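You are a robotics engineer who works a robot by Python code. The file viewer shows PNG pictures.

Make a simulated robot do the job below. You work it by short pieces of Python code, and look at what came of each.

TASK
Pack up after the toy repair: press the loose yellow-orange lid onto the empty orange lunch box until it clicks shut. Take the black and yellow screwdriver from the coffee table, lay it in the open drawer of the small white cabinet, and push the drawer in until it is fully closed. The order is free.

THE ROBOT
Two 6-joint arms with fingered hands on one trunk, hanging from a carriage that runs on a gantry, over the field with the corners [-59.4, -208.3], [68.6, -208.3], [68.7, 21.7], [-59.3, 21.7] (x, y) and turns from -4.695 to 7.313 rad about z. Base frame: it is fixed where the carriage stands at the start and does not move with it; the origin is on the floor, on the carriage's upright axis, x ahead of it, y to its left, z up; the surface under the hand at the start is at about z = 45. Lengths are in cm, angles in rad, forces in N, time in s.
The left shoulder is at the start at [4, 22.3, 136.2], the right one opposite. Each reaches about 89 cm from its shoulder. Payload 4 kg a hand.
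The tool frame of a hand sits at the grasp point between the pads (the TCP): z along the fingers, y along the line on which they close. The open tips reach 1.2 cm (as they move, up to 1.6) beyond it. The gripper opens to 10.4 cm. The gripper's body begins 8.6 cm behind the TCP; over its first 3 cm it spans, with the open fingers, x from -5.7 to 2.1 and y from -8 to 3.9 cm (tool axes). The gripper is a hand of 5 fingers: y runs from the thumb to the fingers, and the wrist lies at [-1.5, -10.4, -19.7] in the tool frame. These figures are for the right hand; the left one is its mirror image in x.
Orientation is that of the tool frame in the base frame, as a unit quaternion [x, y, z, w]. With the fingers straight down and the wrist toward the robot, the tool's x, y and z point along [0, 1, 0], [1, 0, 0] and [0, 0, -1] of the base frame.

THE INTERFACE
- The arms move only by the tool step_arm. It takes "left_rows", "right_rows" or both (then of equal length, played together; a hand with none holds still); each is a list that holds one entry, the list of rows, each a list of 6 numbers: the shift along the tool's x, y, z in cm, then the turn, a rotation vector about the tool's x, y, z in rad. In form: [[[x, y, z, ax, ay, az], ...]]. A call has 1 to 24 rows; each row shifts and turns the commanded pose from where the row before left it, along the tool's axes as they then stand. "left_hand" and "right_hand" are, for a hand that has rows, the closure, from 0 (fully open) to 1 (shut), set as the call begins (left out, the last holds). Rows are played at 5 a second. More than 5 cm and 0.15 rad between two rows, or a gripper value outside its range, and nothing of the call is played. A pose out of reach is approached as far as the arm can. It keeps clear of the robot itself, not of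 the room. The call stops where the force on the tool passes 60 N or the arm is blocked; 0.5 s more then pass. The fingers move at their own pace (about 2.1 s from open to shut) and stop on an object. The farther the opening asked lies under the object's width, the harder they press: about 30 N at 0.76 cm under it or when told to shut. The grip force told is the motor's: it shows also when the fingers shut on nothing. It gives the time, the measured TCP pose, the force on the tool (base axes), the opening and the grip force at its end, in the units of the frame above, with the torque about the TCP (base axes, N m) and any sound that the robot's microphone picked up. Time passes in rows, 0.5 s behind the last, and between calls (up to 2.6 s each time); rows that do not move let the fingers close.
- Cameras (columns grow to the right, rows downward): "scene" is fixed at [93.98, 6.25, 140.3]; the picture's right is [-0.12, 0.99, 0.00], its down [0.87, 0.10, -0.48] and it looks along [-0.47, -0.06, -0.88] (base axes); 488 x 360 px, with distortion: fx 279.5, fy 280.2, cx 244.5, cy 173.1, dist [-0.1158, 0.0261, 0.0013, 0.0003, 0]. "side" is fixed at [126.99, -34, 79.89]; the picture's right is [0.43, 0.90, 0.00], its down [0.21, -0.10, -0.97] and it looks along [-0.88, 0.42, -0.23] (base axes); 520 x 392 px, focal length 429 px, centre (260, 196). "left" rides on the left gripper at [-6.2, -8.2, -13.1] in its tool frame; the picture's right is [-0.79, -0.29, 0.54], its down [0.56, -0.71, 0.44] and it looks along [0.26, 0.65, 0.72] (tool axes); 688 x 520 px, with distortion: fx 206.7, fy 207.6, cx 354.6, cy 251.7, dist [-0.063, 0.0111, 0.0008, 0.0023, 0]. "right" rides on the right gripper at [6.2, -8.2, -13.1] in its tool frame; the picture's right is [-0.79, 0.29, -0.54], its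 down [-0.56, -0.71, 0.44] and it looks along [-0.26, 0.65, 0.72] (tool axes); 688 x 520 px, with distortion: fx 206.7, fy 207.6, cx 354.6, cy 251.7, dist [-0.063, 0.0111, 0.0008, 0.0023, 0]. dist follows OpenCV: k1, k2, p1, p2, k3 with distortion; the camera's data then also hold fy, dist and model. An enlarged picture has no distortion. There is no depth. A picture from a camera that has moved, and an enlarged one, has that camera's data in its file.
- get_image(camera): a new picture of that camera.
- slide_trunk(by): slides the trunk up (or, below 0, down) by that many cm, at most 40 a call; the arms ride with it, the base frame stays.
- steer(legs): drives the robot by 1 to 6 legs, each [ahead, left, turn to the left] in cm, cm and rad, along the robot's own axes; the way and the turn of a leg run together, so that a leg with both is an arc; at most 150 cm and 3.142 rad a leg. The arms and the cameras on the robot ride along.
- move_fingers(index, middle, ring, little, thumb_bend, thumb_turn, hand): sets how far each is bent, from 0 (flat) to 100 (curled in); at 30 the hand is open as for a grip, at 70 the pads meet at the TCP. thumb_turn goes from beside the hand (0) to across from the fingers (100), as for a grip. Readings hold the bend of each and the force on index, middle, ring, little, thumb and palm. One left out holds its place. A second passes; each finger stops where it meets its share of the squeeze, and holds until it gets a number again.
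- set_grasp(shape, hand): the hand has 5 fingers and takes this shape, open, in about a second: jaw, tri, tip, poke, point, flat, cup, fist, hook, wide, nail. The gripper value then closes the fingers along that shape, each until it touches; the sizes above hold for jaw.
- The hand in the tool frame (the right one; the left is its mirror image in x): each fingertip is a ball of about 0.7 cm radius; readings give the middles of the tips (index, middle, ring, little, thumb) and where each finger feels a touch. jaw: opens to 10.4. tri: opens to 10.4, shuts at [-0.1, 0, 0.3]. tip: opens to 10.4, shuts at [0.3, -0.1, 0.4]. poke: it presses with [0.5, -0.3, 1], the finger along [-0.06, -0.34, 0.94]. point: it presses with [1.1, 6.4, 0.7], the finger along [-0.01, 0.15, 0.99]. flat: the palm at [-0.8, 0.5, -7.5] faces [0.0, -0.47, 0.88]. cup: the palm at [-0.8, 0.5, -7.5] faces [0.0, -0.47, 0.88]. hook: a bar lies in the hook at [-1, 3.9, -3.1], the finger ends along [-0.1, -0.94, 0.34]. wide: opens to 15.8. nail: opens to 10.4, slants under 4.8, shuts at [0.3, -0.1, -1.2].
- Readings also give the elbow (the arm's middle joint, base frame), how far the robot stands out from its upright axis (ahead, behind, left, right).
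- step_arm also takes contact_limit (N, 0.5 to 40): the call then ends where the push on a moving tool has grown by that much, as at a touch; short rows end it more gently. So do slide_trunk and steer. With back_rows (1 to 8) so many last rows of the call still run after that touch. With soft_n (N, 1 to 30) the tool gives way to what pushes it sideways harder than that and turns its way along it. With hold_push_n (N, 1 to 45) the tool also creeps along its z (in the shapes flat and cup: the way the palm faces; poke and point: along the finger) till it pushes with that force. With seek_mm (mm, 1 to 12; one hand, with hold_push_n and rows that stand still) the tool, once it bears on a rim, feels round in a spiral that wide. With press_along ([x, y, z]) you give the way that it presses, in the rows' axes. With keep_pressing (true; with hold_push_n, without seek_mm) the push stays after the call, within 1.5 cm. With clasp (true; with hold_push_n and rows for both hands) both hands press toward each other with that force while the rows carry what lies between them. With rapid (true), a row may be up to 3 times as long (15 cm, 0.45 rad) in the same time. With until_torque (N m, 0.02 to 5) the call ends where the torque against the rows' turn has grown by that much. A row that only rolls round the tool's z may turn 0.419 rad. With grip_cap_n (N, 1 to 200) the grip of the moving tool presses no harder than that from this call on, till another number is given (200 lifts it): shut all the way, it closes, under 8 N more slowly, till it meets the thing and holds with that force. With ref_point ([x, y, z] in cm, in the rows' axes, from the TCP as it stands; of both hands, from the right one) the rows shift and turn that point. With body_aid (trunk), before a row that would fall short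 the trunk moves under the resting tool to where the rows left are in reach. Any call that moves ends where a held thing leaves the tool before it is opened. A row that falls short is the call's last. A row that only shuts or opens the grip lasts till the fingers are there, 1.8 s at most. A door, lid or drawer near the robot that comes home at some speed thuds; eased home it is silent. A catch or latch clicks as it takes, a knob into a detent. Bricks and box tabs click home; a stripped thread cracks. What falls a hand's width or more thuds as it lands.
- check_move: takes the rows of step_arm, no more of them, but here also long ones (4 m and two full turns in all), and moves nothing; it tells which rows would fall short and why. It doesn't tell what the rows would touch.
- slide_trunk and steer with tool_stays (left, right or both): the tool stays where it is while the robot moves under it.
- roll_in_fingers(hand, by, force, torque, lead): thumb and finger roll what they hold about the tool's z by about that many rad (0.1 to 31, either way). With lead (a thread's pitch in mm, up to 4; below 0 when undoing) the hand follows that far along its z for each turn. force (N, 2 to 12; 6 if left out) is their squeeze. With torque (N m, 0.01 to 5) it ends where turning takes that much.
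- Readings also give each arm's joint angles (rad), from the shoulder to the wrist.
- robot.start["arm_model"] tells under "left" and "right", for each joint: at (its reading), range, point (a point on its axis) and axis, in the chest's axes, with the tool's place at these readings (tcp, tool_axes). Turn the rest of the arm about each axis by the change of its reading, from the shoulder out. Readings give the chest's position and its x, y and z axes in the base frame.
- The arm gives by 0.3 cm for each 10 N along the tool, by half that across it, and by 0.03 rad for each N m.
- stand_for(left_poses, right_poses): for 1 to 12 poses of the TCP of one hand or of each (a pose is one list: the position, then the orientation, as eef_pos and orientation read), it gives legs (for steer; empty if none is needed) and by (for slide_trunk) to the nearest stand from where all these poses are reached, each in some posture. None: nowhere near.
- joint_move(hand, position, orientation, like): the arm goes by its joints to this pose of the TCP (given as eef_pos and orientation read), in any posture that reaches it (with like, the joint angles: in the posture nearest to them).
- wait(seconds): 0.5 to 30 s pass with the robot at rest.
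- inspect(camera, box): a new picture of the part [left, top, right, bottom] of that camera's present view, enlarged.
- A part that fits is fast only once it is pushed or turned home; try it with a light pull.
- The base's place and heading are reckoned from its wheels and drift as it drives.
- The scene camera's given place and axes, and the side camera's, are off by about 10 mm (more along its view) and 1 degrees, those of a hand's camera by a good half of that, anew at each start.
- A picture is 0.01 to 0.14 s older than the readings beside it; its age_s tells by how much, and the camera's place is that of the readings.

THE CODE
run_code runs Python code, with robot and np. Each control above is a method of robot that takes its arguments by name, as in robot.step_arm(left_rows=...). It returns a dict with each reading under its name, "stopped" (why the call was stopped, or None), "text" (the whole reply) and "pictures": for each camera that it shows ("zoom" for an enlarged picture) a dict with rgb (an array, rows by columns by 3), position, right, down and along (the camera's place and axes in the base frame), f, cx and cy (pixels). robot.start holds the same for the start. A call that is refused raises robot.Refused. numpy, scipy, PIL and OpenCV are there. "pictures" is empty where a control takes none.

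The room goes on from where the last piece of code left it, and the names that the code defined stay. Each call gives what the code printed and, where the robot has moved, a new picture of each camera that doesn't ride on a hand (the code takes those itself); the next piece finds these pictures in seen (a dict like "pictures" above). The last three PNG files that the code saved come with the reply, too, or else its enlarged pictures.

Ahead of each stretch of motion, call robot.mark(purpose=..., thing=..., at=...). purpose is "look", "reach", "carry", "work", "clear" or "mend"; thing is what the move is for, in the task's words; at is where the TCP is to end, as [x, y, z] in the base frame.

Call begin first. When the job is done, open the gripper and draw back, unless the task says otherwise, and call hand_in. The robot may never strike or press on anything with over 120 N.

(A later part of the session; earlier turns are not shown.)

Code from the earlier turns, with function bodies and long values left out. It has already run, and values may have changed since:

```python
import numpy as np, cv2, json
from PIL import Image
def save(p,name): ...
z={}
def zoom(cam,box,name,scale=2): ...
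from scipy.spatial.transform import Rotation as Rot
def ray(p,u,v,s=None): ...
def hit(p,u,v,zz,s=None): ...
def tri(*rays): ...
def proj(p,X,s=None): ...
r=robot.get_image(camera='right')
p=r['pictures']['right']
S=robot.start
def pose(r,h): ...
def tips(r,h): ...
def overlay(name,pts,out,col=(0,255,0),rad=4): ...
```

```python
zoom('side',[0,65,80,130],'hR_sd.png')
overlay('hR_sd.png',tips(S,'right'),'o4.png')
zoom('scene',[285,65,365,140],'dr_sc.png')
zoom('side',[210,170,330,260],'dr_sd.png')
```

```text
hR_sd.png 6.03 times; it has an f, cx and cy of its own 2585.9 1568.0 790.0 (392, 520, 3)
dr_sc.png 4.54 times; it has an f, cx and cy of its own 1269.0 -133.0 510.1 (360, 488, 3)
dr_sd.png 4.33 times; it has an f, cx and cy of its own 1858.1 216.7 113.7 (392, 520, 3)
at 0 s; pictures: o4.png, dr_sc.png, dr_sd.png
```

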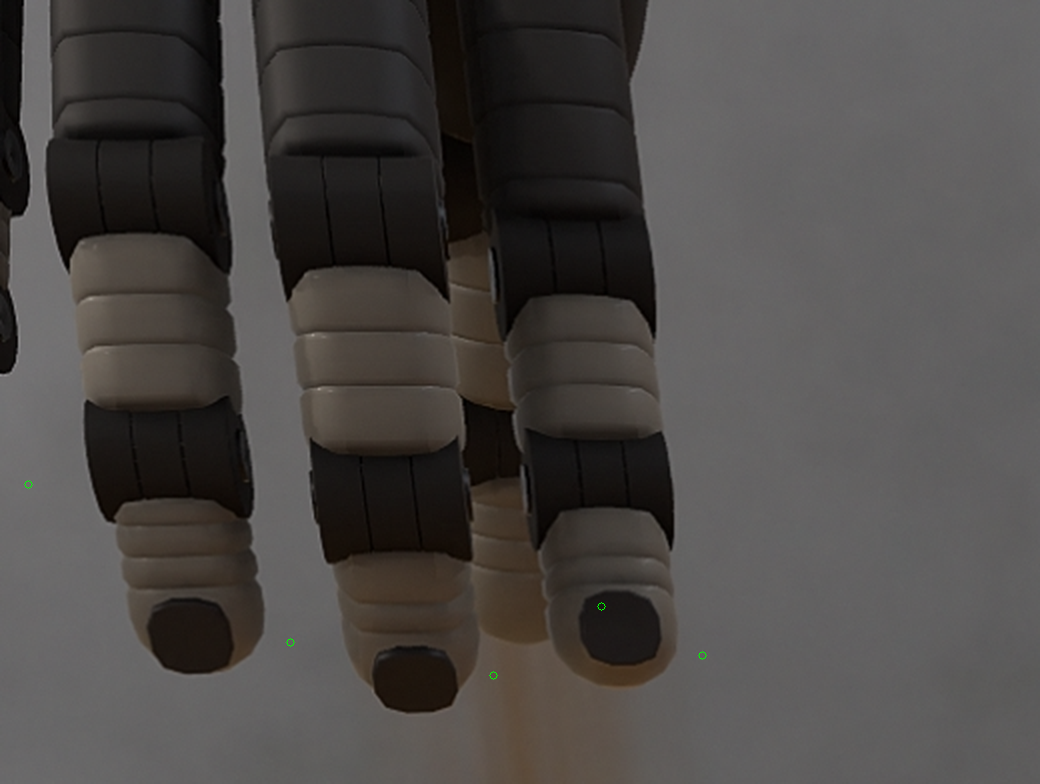

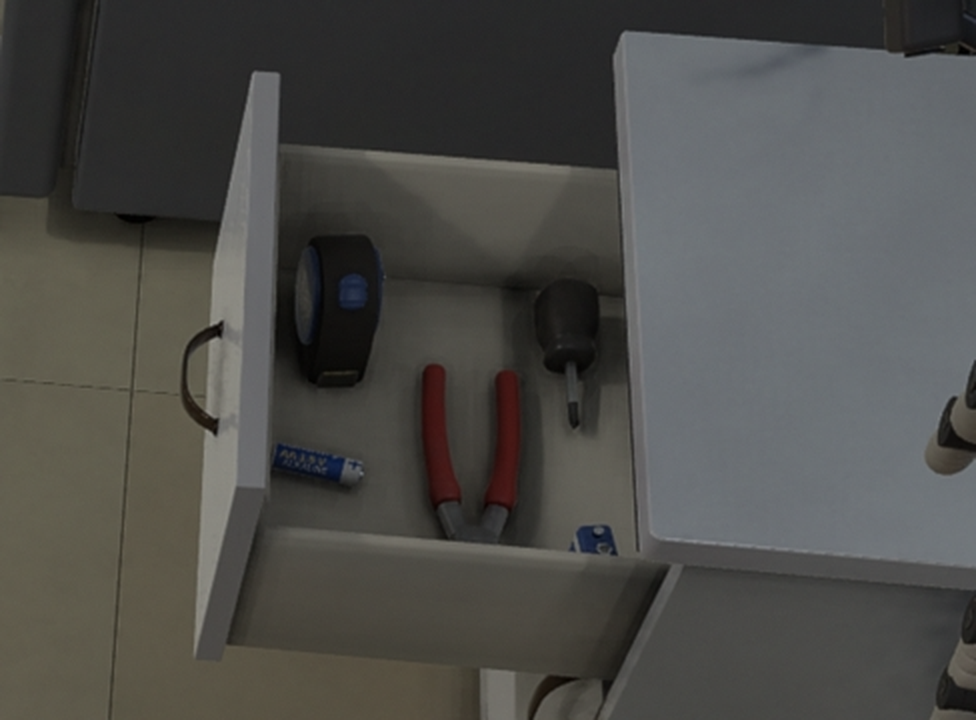

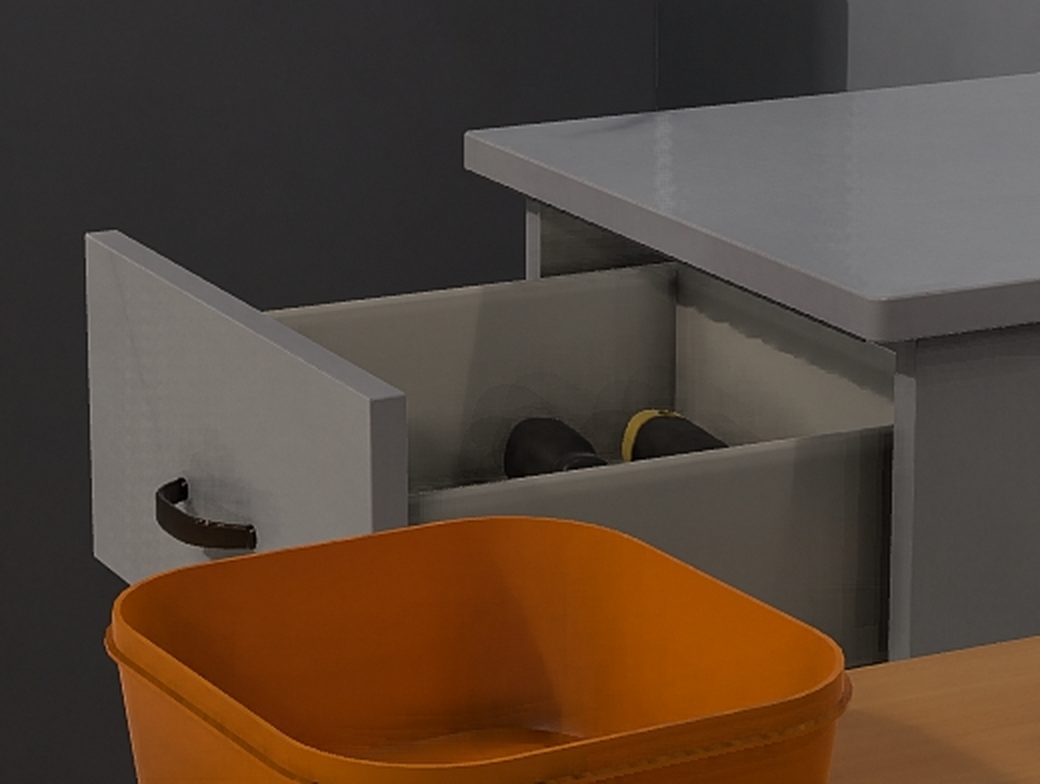

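```python
zoom('scene',[275,192,345,255],'sd_sc.png')
zoom('left',[405,175,495,232],'sd_L.png')
zoom('scene',[180,212,250,292],'gun_sc.png')
```

```text
sd_sc.png 5.55 times; it has an f, cx and cy of its own 1551.6 -126.7 -104.8 (360, 488, 3)
sd_L.png 7.29 times; it has an f, cx and cy of its own 1507.8 -368.9 618.1 (516, 688, 3)
gun_sc.png 4.34 times; it has an f, cx and cy of its own 1212.8 375.6 -168.7 (360, 488, 3)
at 0 s; pictures: sd_sc.png, sd_L.png, gun_sc.png
```

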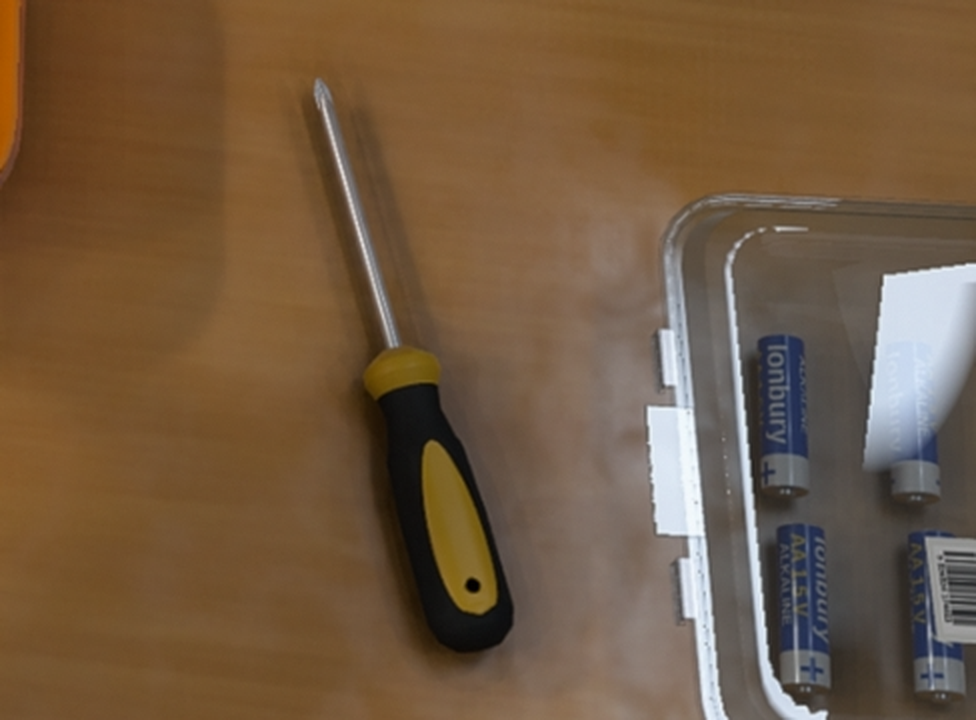

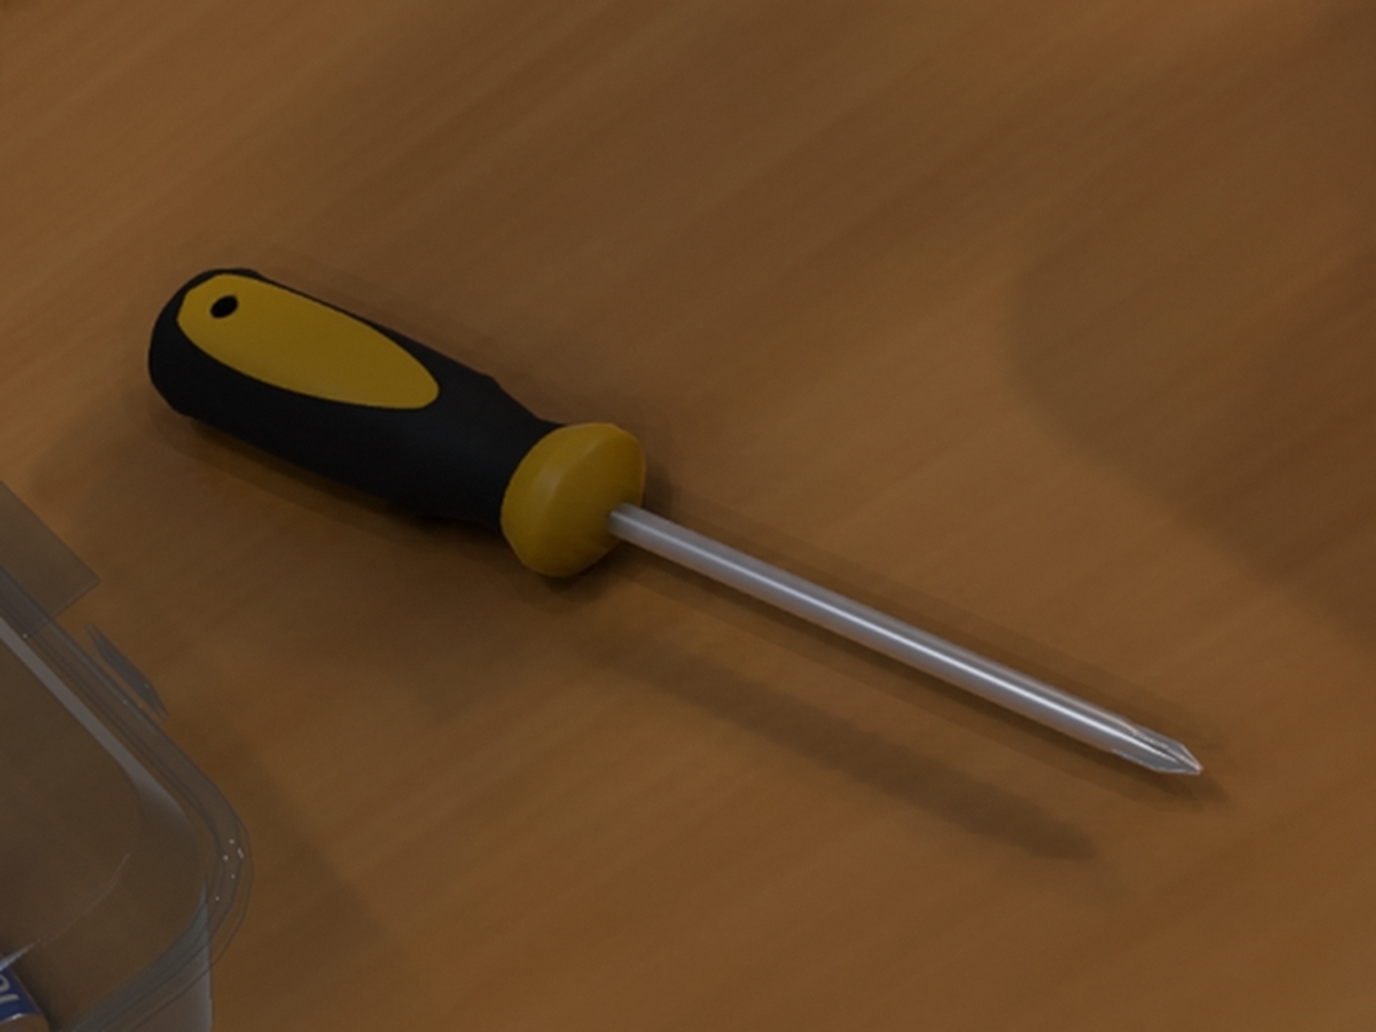

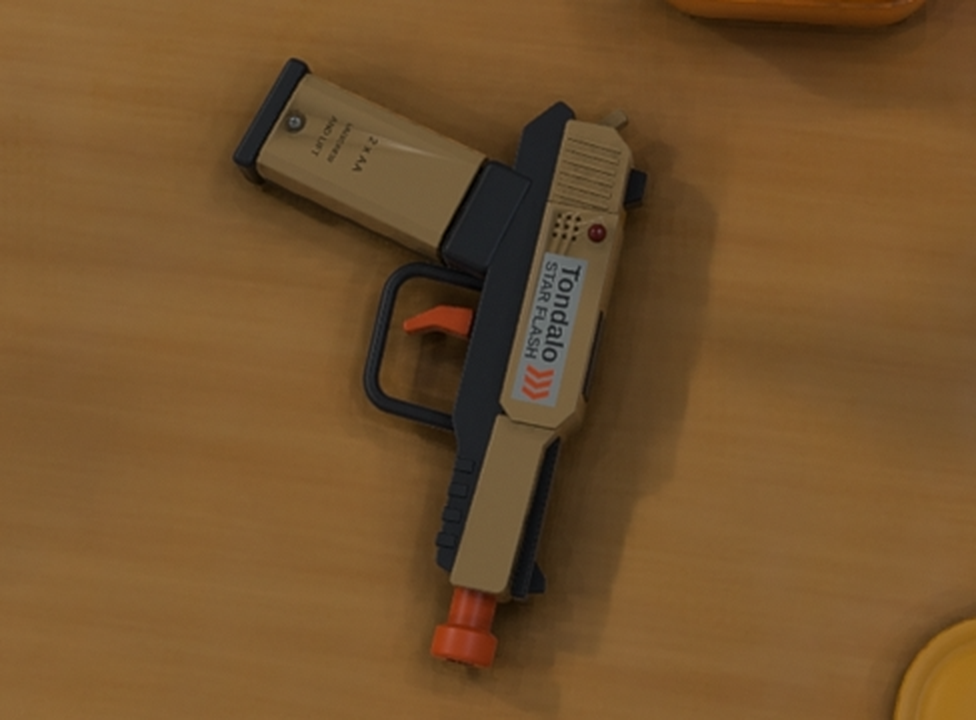

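```python
zoom('side',[180,275,335,375],'gun_sd.png')
zoom('left',[470,60,610,135],'gun_L.png')
zoom('right',[140,150,255,255],'gun_R.png')
```

```text
gun_sd.png 3.35 times; it has an f, cx and cy of its own 1438.5 268.4 -236.8 (392, 520, 3)
gun_L.png 4.35 times; it has an f, cx and cy of its own 898.8 -519.1 974.7 (516, 688, 3)
gun_R.png 4.55 times; it has an f, cx and cy of its own 941.5 1106.4 501.0 (516, 688, 3)
at 0 s; pictures: gun_sd.png, gun_L.png, gun_R.png
```

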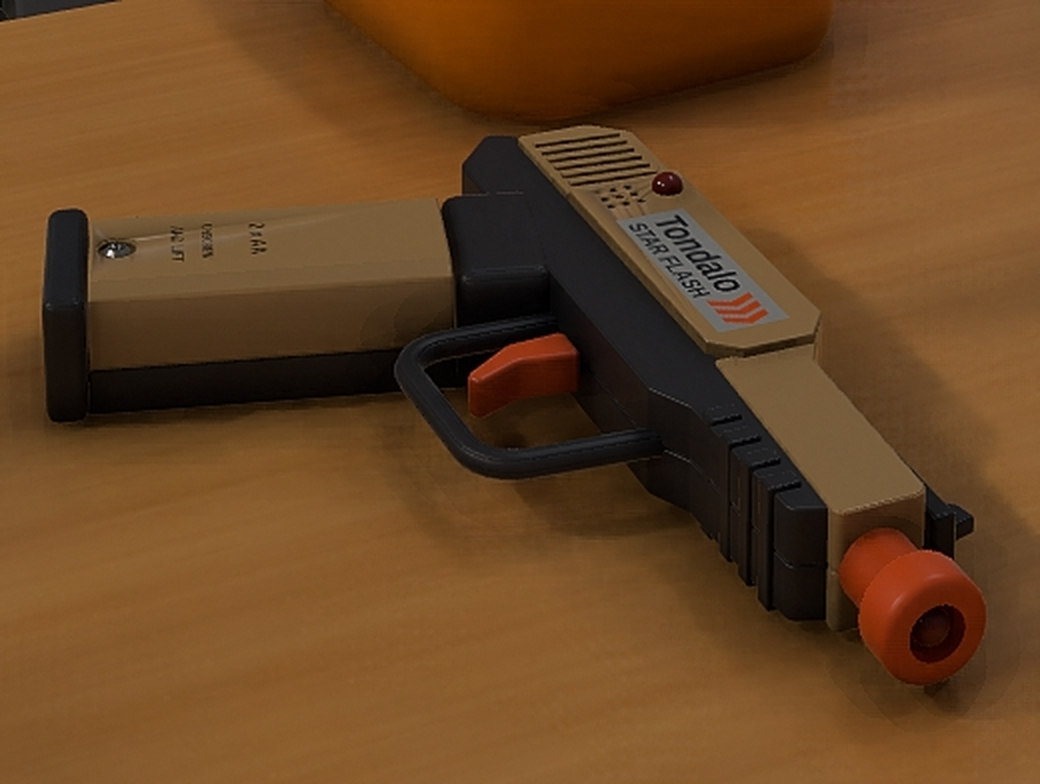

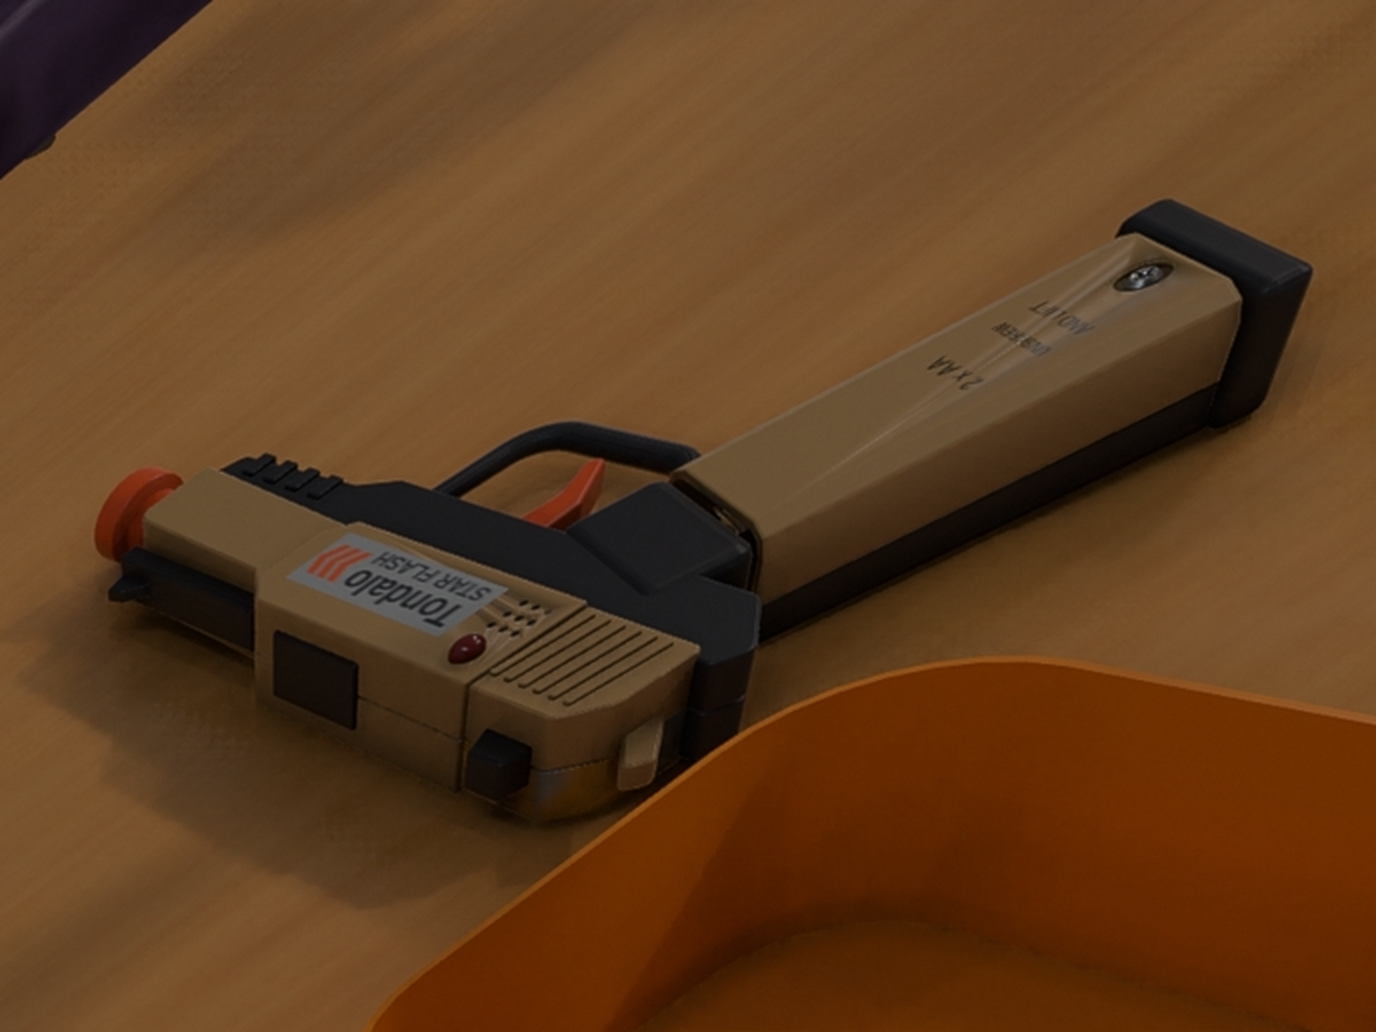

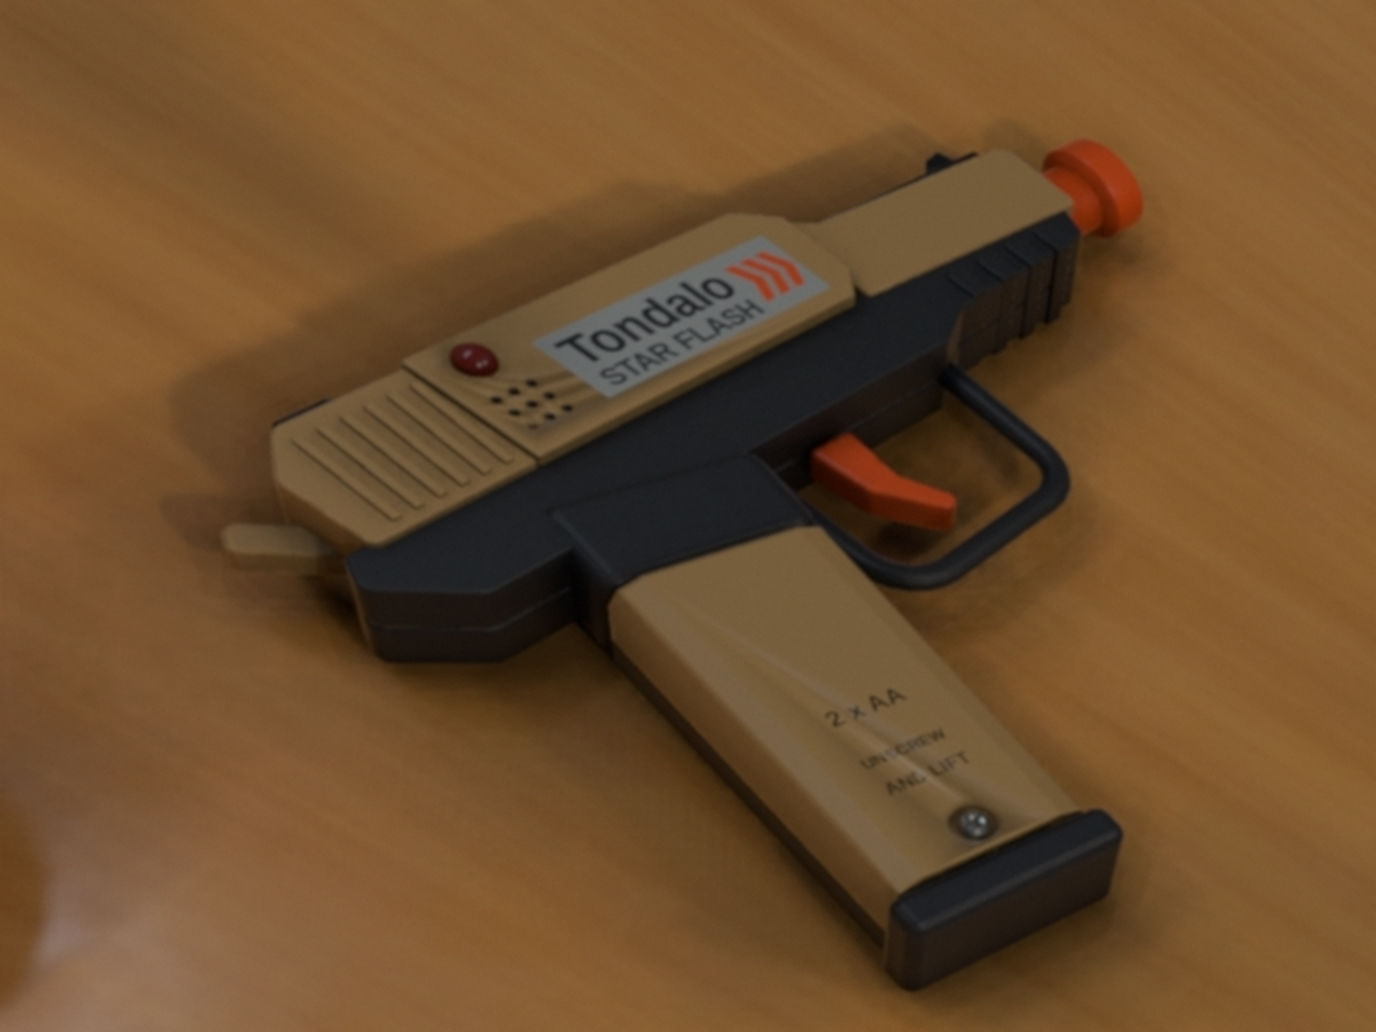

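```python
zoom('right',[100,65,220,140],'lid_R.png')
zoom('right',[0,150,130,295],'box_R.png')
zoom('left',[380,440,580,519],'cab_L.png')
```

```text
lid_R.png 4.85 times; it has an f, cx and cy of its own 1001.7 1374.1 1041.1 (516, 688, 3)
box_R.png 3.23 times; it has an f, cx and cy of its own 667.2 1265.7 363.6 (516, 688, 3)
cab_L.png 3.16 times; it has an f, cx and cy of its own 652.5 -82.6 -412.5 (516, 688, 3)
at 0 s; pictures: lid_R.png, box_R.png, cab_L.png
```

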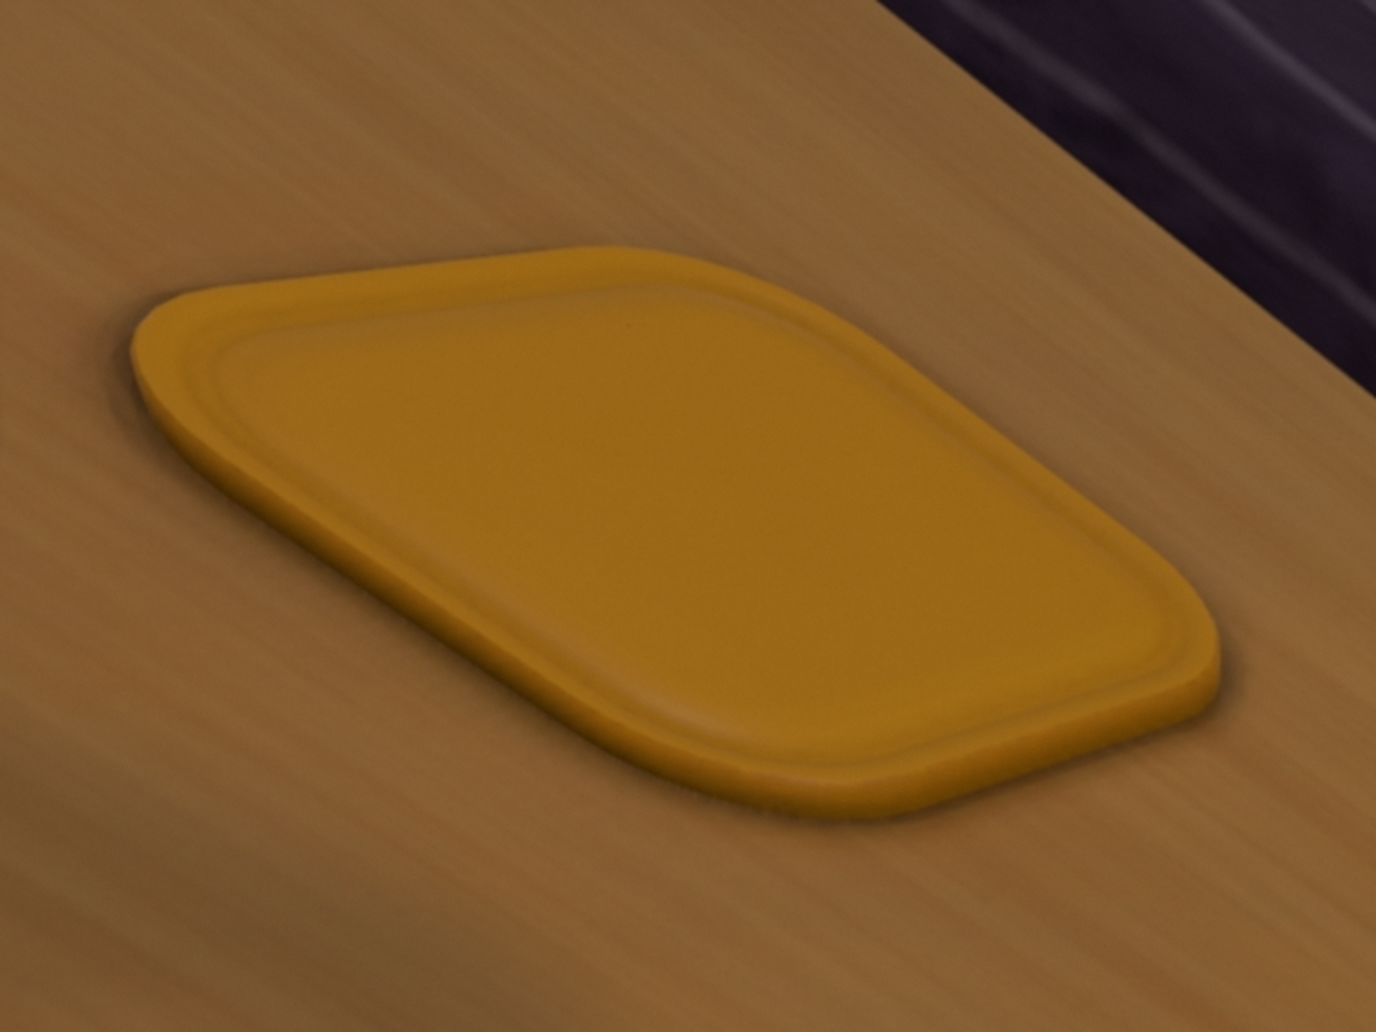

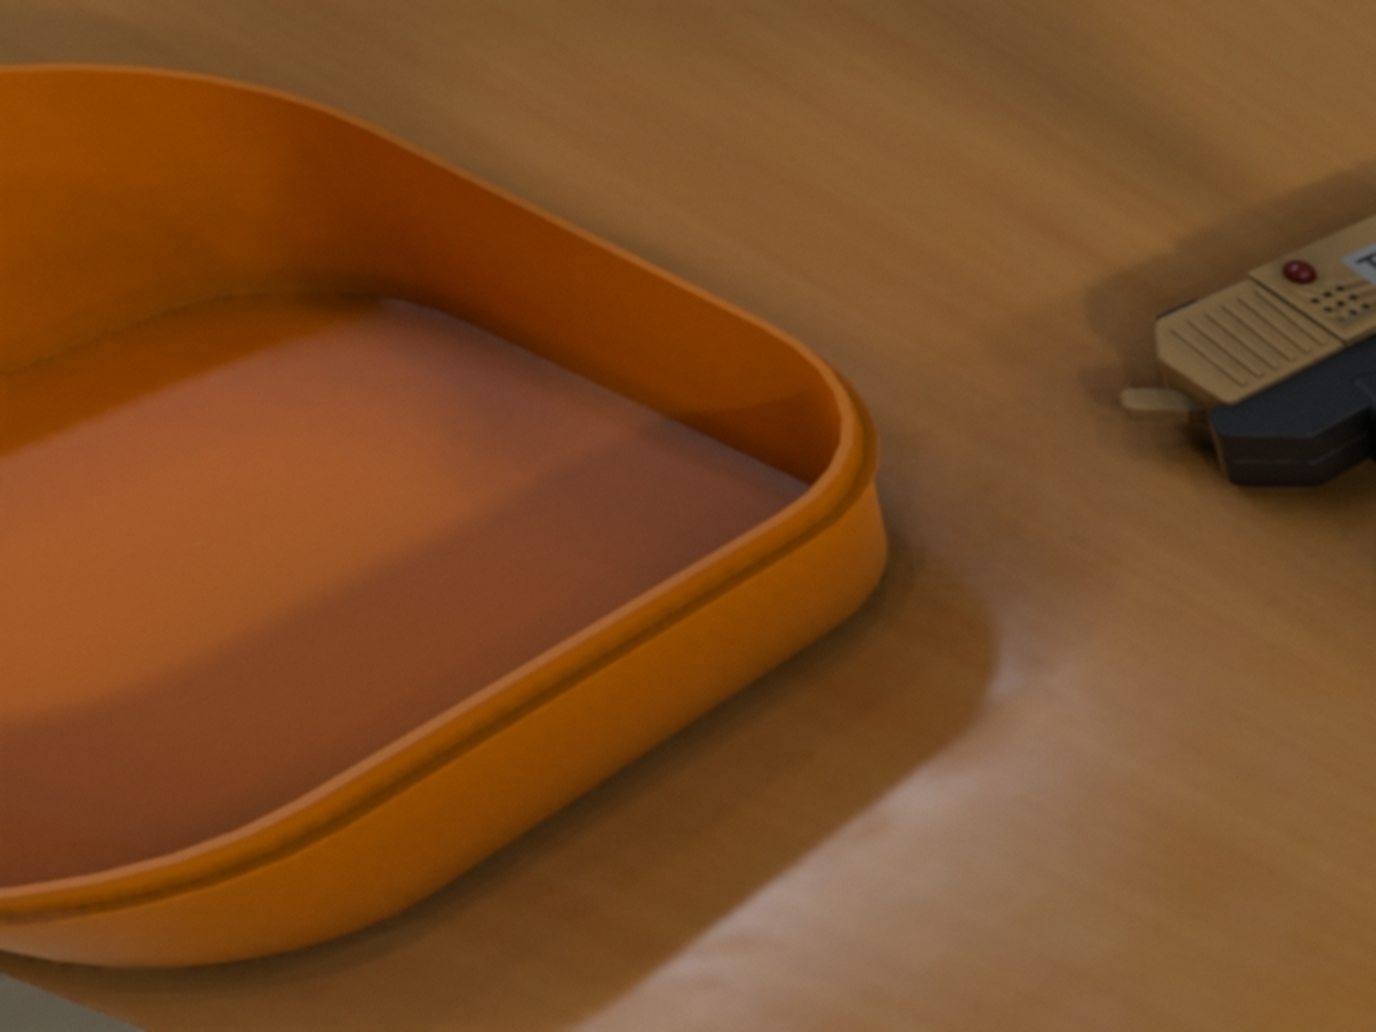

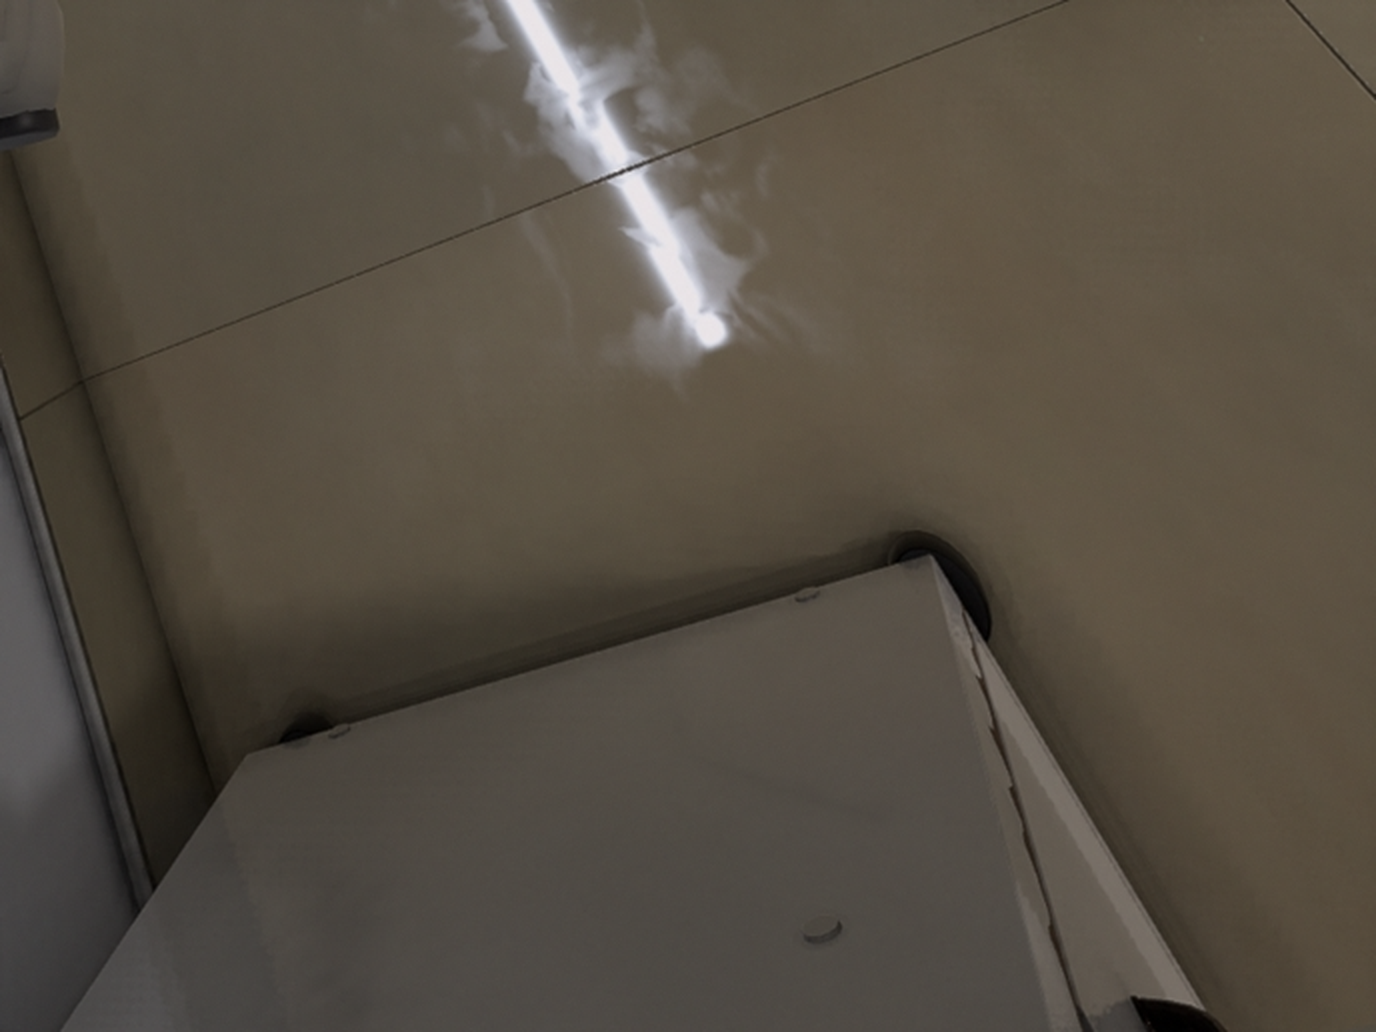

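```python
from scipy.optimize import least_squares
CAMS=['scene','side','left','right']
def camof(n):
    b=n.split('.')[0].split('_')[-1]
    return {'sc':'scene','sd':'side','L':'left','R':'right'}[b]
E={c:np.zeros(6) for c in CAMS}
def corr(p,e):
    M=np.c_[p['right'],p['down'],p['along']]
    U,_,Vt=np.linalg.svd(M); M=U@Vt
    M2=M@Rot.from_rotvec(e[3:]).as_matrix()
    q=dict(p); q['position']=np.array(p['position'])+M@e[:3]; q['right'],q['down'],q['along']=M2.T
    return q
def C(n,EE=None):
    n=n if n.endswith('.png') else n+'.png'
    return corr(z[n],(EE or E)[camof(n)])
PTS={
'screw':dict(gun_sc=(295,121),gun_sd=(116,249),gun_L=(1144,276),gun_R=(974,823)),
'btn':dict(gun_sc=(597,232),gun_sd=(667,184),gun_L=(467,648),gun_R=(474,359)),
'A':dict(gun_sc=(588,260),gun_sd=(682,209),gun_L=(440,636),gun_R=(533,342)),
'B':dict(gun_sc=(546,253),gun_sd=(617,221),gun_L=(508,588),gun_R=(600,398)),
'C':dict(gun_sc=(555,406),gun_sd=(787,316),gun_L=(287,577),gun_R=(762,235)),
'D':dict(gun_sc=(512,399),gun_sd=(719,332),gun_L=(350,533),gun_R=(828,286)),
'tip':dict(sd_sc=(318,79),sd_sd=(93,268),sd_L=(1201,770)),
'hole':dict(sd_sc=(472,584),sd_sd=(781,415),sd_L=(224,306)),
'df1':dict(dr_sc=(253,72),dr_sd=(86,234)),
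'df2':dict(dr_sc=(279,73),dr_sd=(117,231)),
'df3':dict(dr_sc=(236,487),dr_sd=(371,399)),
'df4':dict(dr_sc=(264,488),dr_sd=(405,394)),
}
TL=tips(S,'left');TR=tips(S,'right')
KNOWN=[('hR_sc',TR[4],(696,234)),('hR_sc',TR[0],(585,625)),('hR_sc',TR[3],(286,537)),
('hL_sc',TL[4],(265,182)),('hL_sc',TL[0],(266,560)),('hL_sc',TL[3],(594,520)),
('hL_sd',TL[4],(284,590)),('hL_sd',TL[0],(577,618)),('hL_sd',TL[1],(657,622)),('hL_sd',TL[2],(734,600)),('hL_sd',TL[3],(808,515)),
('hR_sd',TR[0],(612,622)),('hR_sd',TR[1],(410,645)),('hR_sd',TR[2],(196,610))]
def sdf(P,cx,cy,yaw,a,b,r):
    c,s=np.cos(yaw),np.sin(yaw); d=P[:,:2]-[cx,cy]
    q=np.abs(np.c_[d@[c,s],d@[-s,c]])-[a/2-r,b/2-r]
    return np.linalg.norm(np.maximum(q,0),axis=1)+np.minimum(q.max(1),0)-r
def outline(cx,cy,yaw,a,b,r,zz,n=12,m=8):
    P=[]
    for k,(sx,sy) in enumerate([(1,1),(-1,1),(-1,-1),(1,-1)]):
        for t in np.linspace(0,np.pi/2,n)+k*np.pi/2: P.append([sx*(a/2-r)+r*np.cos(t),sy*(b/2-r)+r*np.sin(t)])
    P=np.array(P);Q=[]
    for i in range(len(P)):
        Q.append(P[i])
        if i%n==n-1:
            for t in np.linspace(0,1,m+2)[1:-1]: Q.append(P[i]*(1-t)+P[(i+1)%len(P)]*t)
    P=np.array(Q);c,s=np.cos(yaw),np.sin(yaw)
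    return np.c_[cx+c*P[:,0]-s*P[:,1],cy+s*P[:,0]+c*P[:,1],np.full(len(P),zz)]
def hits(p,UV,zz):
    UV=np.array(UV,float); s=p.get('scale',1); U=(UV+.5)/s-.5
    d=((U[:,0]-p['cx'])/p['f'])[:,None]*p['right']+((U[:,1]-p['cy'])/p['f'])[:,None]*p['down']+p['along']
    return p['position']+d*((zz-p['position'][2])/d[:,2])[:,None]
EDG={
('boxtop','box_sc'):[(340,93),(470,97),(590,104),(660,134),(250,134),(220,200),(208,340),(199,460),(699,230),(696,400),(691,490),(320,572),(440,582),(570,589),(240,541),(660,551)],
('boxtop','box_sd'):[(200,192),(350,166),(530,140),(640,152),(750,206),(860,260),(902,298),(840,343),(700,375),(550,405),(440,415),(320,397),(200,321),(105,245),(135,210)],
('boxtop','box_L'):[(660,168),(900,206),(1150,252),(1240,281),(1284,345),(1240,420),(1100,515),(900,645),(760,724),(600,750),(480,732),(300,646),(150,576),(113,520),(150,456),(300,340),(450,229),(550,184)],
('boxtop','box_R'):[(100,64),(250,84),(400,139),(600,238),(780,329),(858,420),(820,500),(700,570),(500,690),(300,808),(150,868),(20,893)],
('lidtop','lid_sc'):[(380,88),(490,100),(590,114),(660,156),(689,240),(687,380),(684,510),(660,578),(570,617),(480,608),(370,591),(290,548),(257,450),(266,320),(277,200),(310,117)],
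('lidtop','lid_sd'):[(200,210),(330,173),(460,134),(530,127),(680,153),(850,232),(1020,315),(140,265),(180,333),(300,411),(500,538),(700,643),(860,667),(980,636)],
('lidtop','lid_L'):[(810,242),(900,279),(1000,340),(1080,393),(1085,460),(1020,546),(850,681),(680,812),(540,875),(440,846),(350,750),(286,660),(330,567),(480,438),(640,308),(720,263)],
('lidtop','lid_R'):[(200,290),(400,265),(600,246),(740,270),(900,353),(1100,506),(1200,597),(1200,672),(1050,725),(900,777),(780,779),(620,716),(400,580),(200,442),(132,350)],
('lidbot','lid_sd'):[(160,364),(300,466),(500,593),(700,693),(850,721),(980,696)],
('lidbot','lid_L'):[(530,910),(660,871),(850,730),(1020,600)],
('lidbot','lid_R'):[(220,488),(400,616),(620,758),(840,820),(1000,785),(1180,720)],
}
names=list(PTS)
def unpack(x):
    EE={c:x[6*i:6*i+6] for i,c in enumerate(CAMS)}
    box=x[24:31]; lid=x[31:39]; P=x[39:].reshape(-1,3)
    return EE,box,lid,P
def res(x):
    EE,box,lid,P=unpack(x); R=[]; cache={}
    def cam(n):
        if n not in cache: cache[n]=C(n,EE)
        return cache[n]
    for c in CAMS:
        k=1 if c in('scene','side') else .6
        R+=list(EE[c][:3]/(np.array([.7,.7,1.2])*k))+list(EE[c][3:]/(0.012*k))
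    for n,X in zip(names,P):
        for im,uv in PTS[n].items(): R+=list((proj(cam(im),X)[0]-uv)/2.0)
    for im,X,uv in KNOWN:
        p=cam(im); sig=0.15*p['f']*2/np.linalg.norm(X-p['position'])
        R+=list((proj(p,X)[0]-uv)/sig)
    for (o,im),UV in EDG.items():
        if o=='boxtop': R+=list(sdf(hits(cam(im),UV,box[6]),*box[:6])/0.08)
        elif o=='lidtop': R+=list(sdf(hits(cam(im),UV,lid[6]),*lid[:6])/0.08)
        else: R+=list(sdf(hits(cam(im),UV,lid[7]),*lid[:6])/0.12)
    return np.array(R)
P0=[tri(*[ray(C(im),*uv) for im,uv in PTS[n].items()])[0] for n in names]
x0=np.r_[np.zeros(24),53,3.3,0.05,14.8,13.6,3,51,88.7,17.5,0,15.4,14,3,46,45,np.ravel(P0)]
sol=least_squares(res,x0,loss='soft_l1',x_scale='jac')
E,box,lid,P=unpack(sol.x)
np.set_printoptions(precision=3,suppress=True,linewidth=150)
print(E);print('box',box);print('lid',lid)
for n,X in zip(names,P):print(n,X)
r=res(sol.x);print(np.sqrt(np.mean(r**2)),np.round(r[24:],1))
cov=np.linalg.inv(sol.jac.T@sol.jac);print(np.sqrt(np.diag(cov))[24:39])
```

```text
{'scene': array([ 0.225, -0.413, -1.049, -0.006, -0.013,  0.001]), 'side': array([-0.165,  0.689,  1.486,  0.008,  0.005,  0.005]), 'left': array([ 0.26 , -0.39 ,  0.103,  0.003,  0.016, -0.005]), 'right': array([ 0.071, -0.793,  1.799,  0.002,  0.006,  0.006])}
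box [52.91   2.213  0.055 15.038 13.771  3.552 50.562]
lid [89.581 16.731  0.006 15.415 14.263  3.781 45.959 45.018]
screw [ 67.166 -16.291  47.99 ]
btn [70.149 -3.617 48.215]
A [71.26  -3.827 48.113]
B [71.071 -5.431 48.099]
C [76.813 -4.22  48.139]
D [76.695 -5.859 48.11 ]
tip [52.013 19.172 46.083]
hole [68.596 24.227 47.581]
df1 [-20.295  19.83   42.822]
df2 [-20.399  21.27   42.786]
df3 [ 9.085 19.764 42.883]
df4 [ 8.992 21.148 42.875]
0.5965977993410139 [-0.4  0.3 -0.1  0.4  0.2 -0.1 -0.5 -0.3 -0.   0.   0.  -0.   0.1  0.1  0.  -0.1 -0.3  0.2 -0.2 -0.1 -0.6 -0.3 -0.3  0.4  0.6 -1.2 -0.  -0.6  0.2
  1.6  1.8 -0.4 -0.5 -0.2  0.4  0.2 -0.1 -0.5 -0.3  0.3 -0.2 -1.  -0.  -0.1 -0.5  0.2  0.3  0.  -0.5  0.  -0.3 -0.2 -0.3  0.1  0.2  0.1  0.  -0.
  0.2 -0.   0.2  0.1 -0.2 -0.1  0.3  0.2 -0.3 -0.1 -0.2 -0.2  0.2  0.1 -0.1 -0.1  0.1  0.  -0.2 -0.1  0.3 -0.6 -0.3  0.5 -0.3  0.4  0.  -0.7 -0.2
  0.3  0.   0.1  0.3  0.1 -0.  -0.  -0.   0.1  0.2 -0.3  0.8  0.1 -0.4 -0.2 -0.  -0.1 -0.9  0.1 -0.  -0.2 -0.3  1.   0.2 -0.5 -0.4  0.4 -0.1 -0.7
  0.3  0.1 -1.   0.  -0.2  0.2  1.2  0.6 -1.2 -0.4 -0.5 -0.4  1.2  0.6 -0.3 -0.1  0.3  0.   0.3  0.3 -0.2 -0.1 -0.5 -0.6 -0.4  0.   0.2  0.8  0.8
  1.5 -0.1 -0.9 -0.4 -1.  -0.3  0.3  1.5  0.6 -0.  -0.3  0.1  0.1  0.6  0.9  0.   0.1 -0.2 -0.4 -0.6  0.6  0.9  0.3  0.8  0.1 -0.  -0.4  0.  -0.
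  1.1  0.5  0.2  0.1  0.9  0.5  0.9 -0.3 -0.9 -0.6 -0.2  0.  -0.1  0.2  0.1  0.3 -0.  -0.6 -0.4 -0.5 -0.6 -0.2 -0.2 -0.7 -0.3  0.2 -1.3 -1.  -1.1
  0.4  0.4 -0.7 -0.4  0.  -0.2 -0.6 -0.6 -0.   0.3 -0.9  0.3  1.9  0.6 -0.4 -0.4 -0.6  0.4  1.3 -1.9  1.   0.6  0.5  0.2  0.8 -0.3 -1.4 -0.2  1.
  0.1 -0.6 -0.6 -0.3 -0.1  1.   0.3  0.4  0.9  0.3]
[0.098 0.058 0.006 0.053 0.054 0.087 0.075 0.089 0.135 0.006 0.057 0.049 0.084 0.101 0.106]
at 0 s; pictures: none, as the robot has not moved
```

```python
def T(*obs): return tri(*[ray(C(im),u,v) for im,u,v in obs])
def hitp(im,u,v,axis,val):
    o,d=ray(C(im),u,v); return o+d*(val-o[axis])/d[axis]
print('cab top far-left',T(('dr_sc',623,32),('dr_sd',467,131)))
print('cab top near-left',T(('dr_sc',654,538),('dr_sd',880,300)))
print('front bottom near',hitp('dr_sc',195,659,0,9.05),hitp('dr_sc',222,660,0,9.05),'far',hitp('dr_sd',94,555,1,19.8))
print('handle ends',T(('dr_sc',221,329),('dr_sd',182,489)),T(('dr_sc',215,426),('dr_sd',252,535)))
# side walls: top edges
for zz in (37,38,39,40):
    print(zz,'near wall',hitp('dr_sc',268,527,2,zz),hitp('dr_sc',636,557,2,zz),'| side',hitp('dr_sd',410,494,2,zz),hitp('dr_sd',890,425,2,zz))
    print(zz,'far wall',hitp('dr_sc',281,145,2,zz),hitp('dr_sc',616,169,2,zz),'| side',hitp('dr_sd',265,311,2,zz),hitp('dr_sd',677,261,2,zz))
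for xx in (-18.5,-18,-17.5): print('floor far edge',hitp('dr_sc',390,279,0,xx),hitp('dr_sc',620,297,0,xx))
for xx in (7,7.5):print('near wall bottom',hitp('dr_sc',228,644,0,xx))
print('stubby',T(('dr_sc',566,310),('dr_sd',545,455)))
zoom('scene',[255,0,425,125],'fr_sc.png')
zoom('side',[110,0,400,290],'fr_sd.png')
zoom('scene',[295,75,345,125],'dr2_sc.png')
```

```text
cab top far-left (array([-23.014,  39.303,  45.036]), [0.03055630969529578, 0.030556309695277728])
cab top near-left (array([11.745, 39.409, 44.937]), [0.01967675422539974, 0.01967675422542358])
front bottom near [ 9.05  19.873 28.587] [ 9.05  21.315 28.722] far [-20.202  19.8    28.462]
handle ends (array([-9.416, 19.733, 34.437]), [0.011041248742084592, 0.01104124874208405]) (array([-2.135, 19.68 , 34.597]), [0.054834116540018345, 0.054834116540011434])
37 near wall [ 6.508 22.308 37.   ] [ 6.312 41.129 37.   ] | side [ 2.835 24.212 37.   ] [ 2.911 45.712 37.   ]
37 far wall [-21.311  22.346  37.   ] [-21.517  41.179  37.   ] | side [-25.636  30.35   37.   ] [-25.742  51.896  37.   ]
38 near wall [ 7.346 22.157 38.   ] [ 7.152 40.797 38.   ] | side [ 5.771 22.832 38.   ] [ 5.844 43.818 38.   ]
38 far wall [-20.206  22.194  38.   ] [-20.41   40.847  38.   ] | side [-22.02   28.823  38.   ] [-22.124  49.854  38.   ]
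39 near wall [ 8.185 22.005 39.   ] [ 7.993 40.466 39.   ] | side [ 8.706 21.451 39.   ] [ 8.778 41.924 39.   ]
39 far wall [-19.101  22.042  39.   ] [-19.302  40.514  39.   ] | side [-18.405  27.296  39.   ] [-18.506  47.812  39.   ]
40 near wall [ 9.024 21.854 40.   ] [ 8.833 40.134 40.   ] | side [11.642 20.07  40.   ] [11.712 40.03  40.   ]
40 far wall [-17.996  21.89   40.   ] [-18.195  40.182  40.   ] | side [-14.789  25.769  40.   ] [-14.888  45.77   40.   ]
floor far edge [-18.5    29.963  30.236] [-18.5    43.231  30.317]
floor far edge [-18.     29.859  30.73 ] [-18.     43.068  30.81 ]
floor far edge [-17.5    29.755  31.224] [-17.5    42.904  31.304]
near wall bottom [ 7.    21.768 27.497]
near wall bottom [ 7.5   21.68  28.151]
stubby (array([-15.935,  39.722,  31.509]), [0.005270610646196362, 0.0052706106461914174])
fr_sc.png 2.54 times; it has an f, cx and cy of its own 709.3 -20.7 481.7 (360, 488, 3)
fr_sd.png 1.35 times; it has an f, cx and cy of its own 579.6 266.8 264.9 (392, 520, 3)
dr2_sc.png 6.84 times; it has an f, cx and cy of its own 1910.4 -284.1 690.1 (360, 488, 3)
at 0 s; pictures: fr_sc.png, fr_sd.png, dr2_sc.png
```

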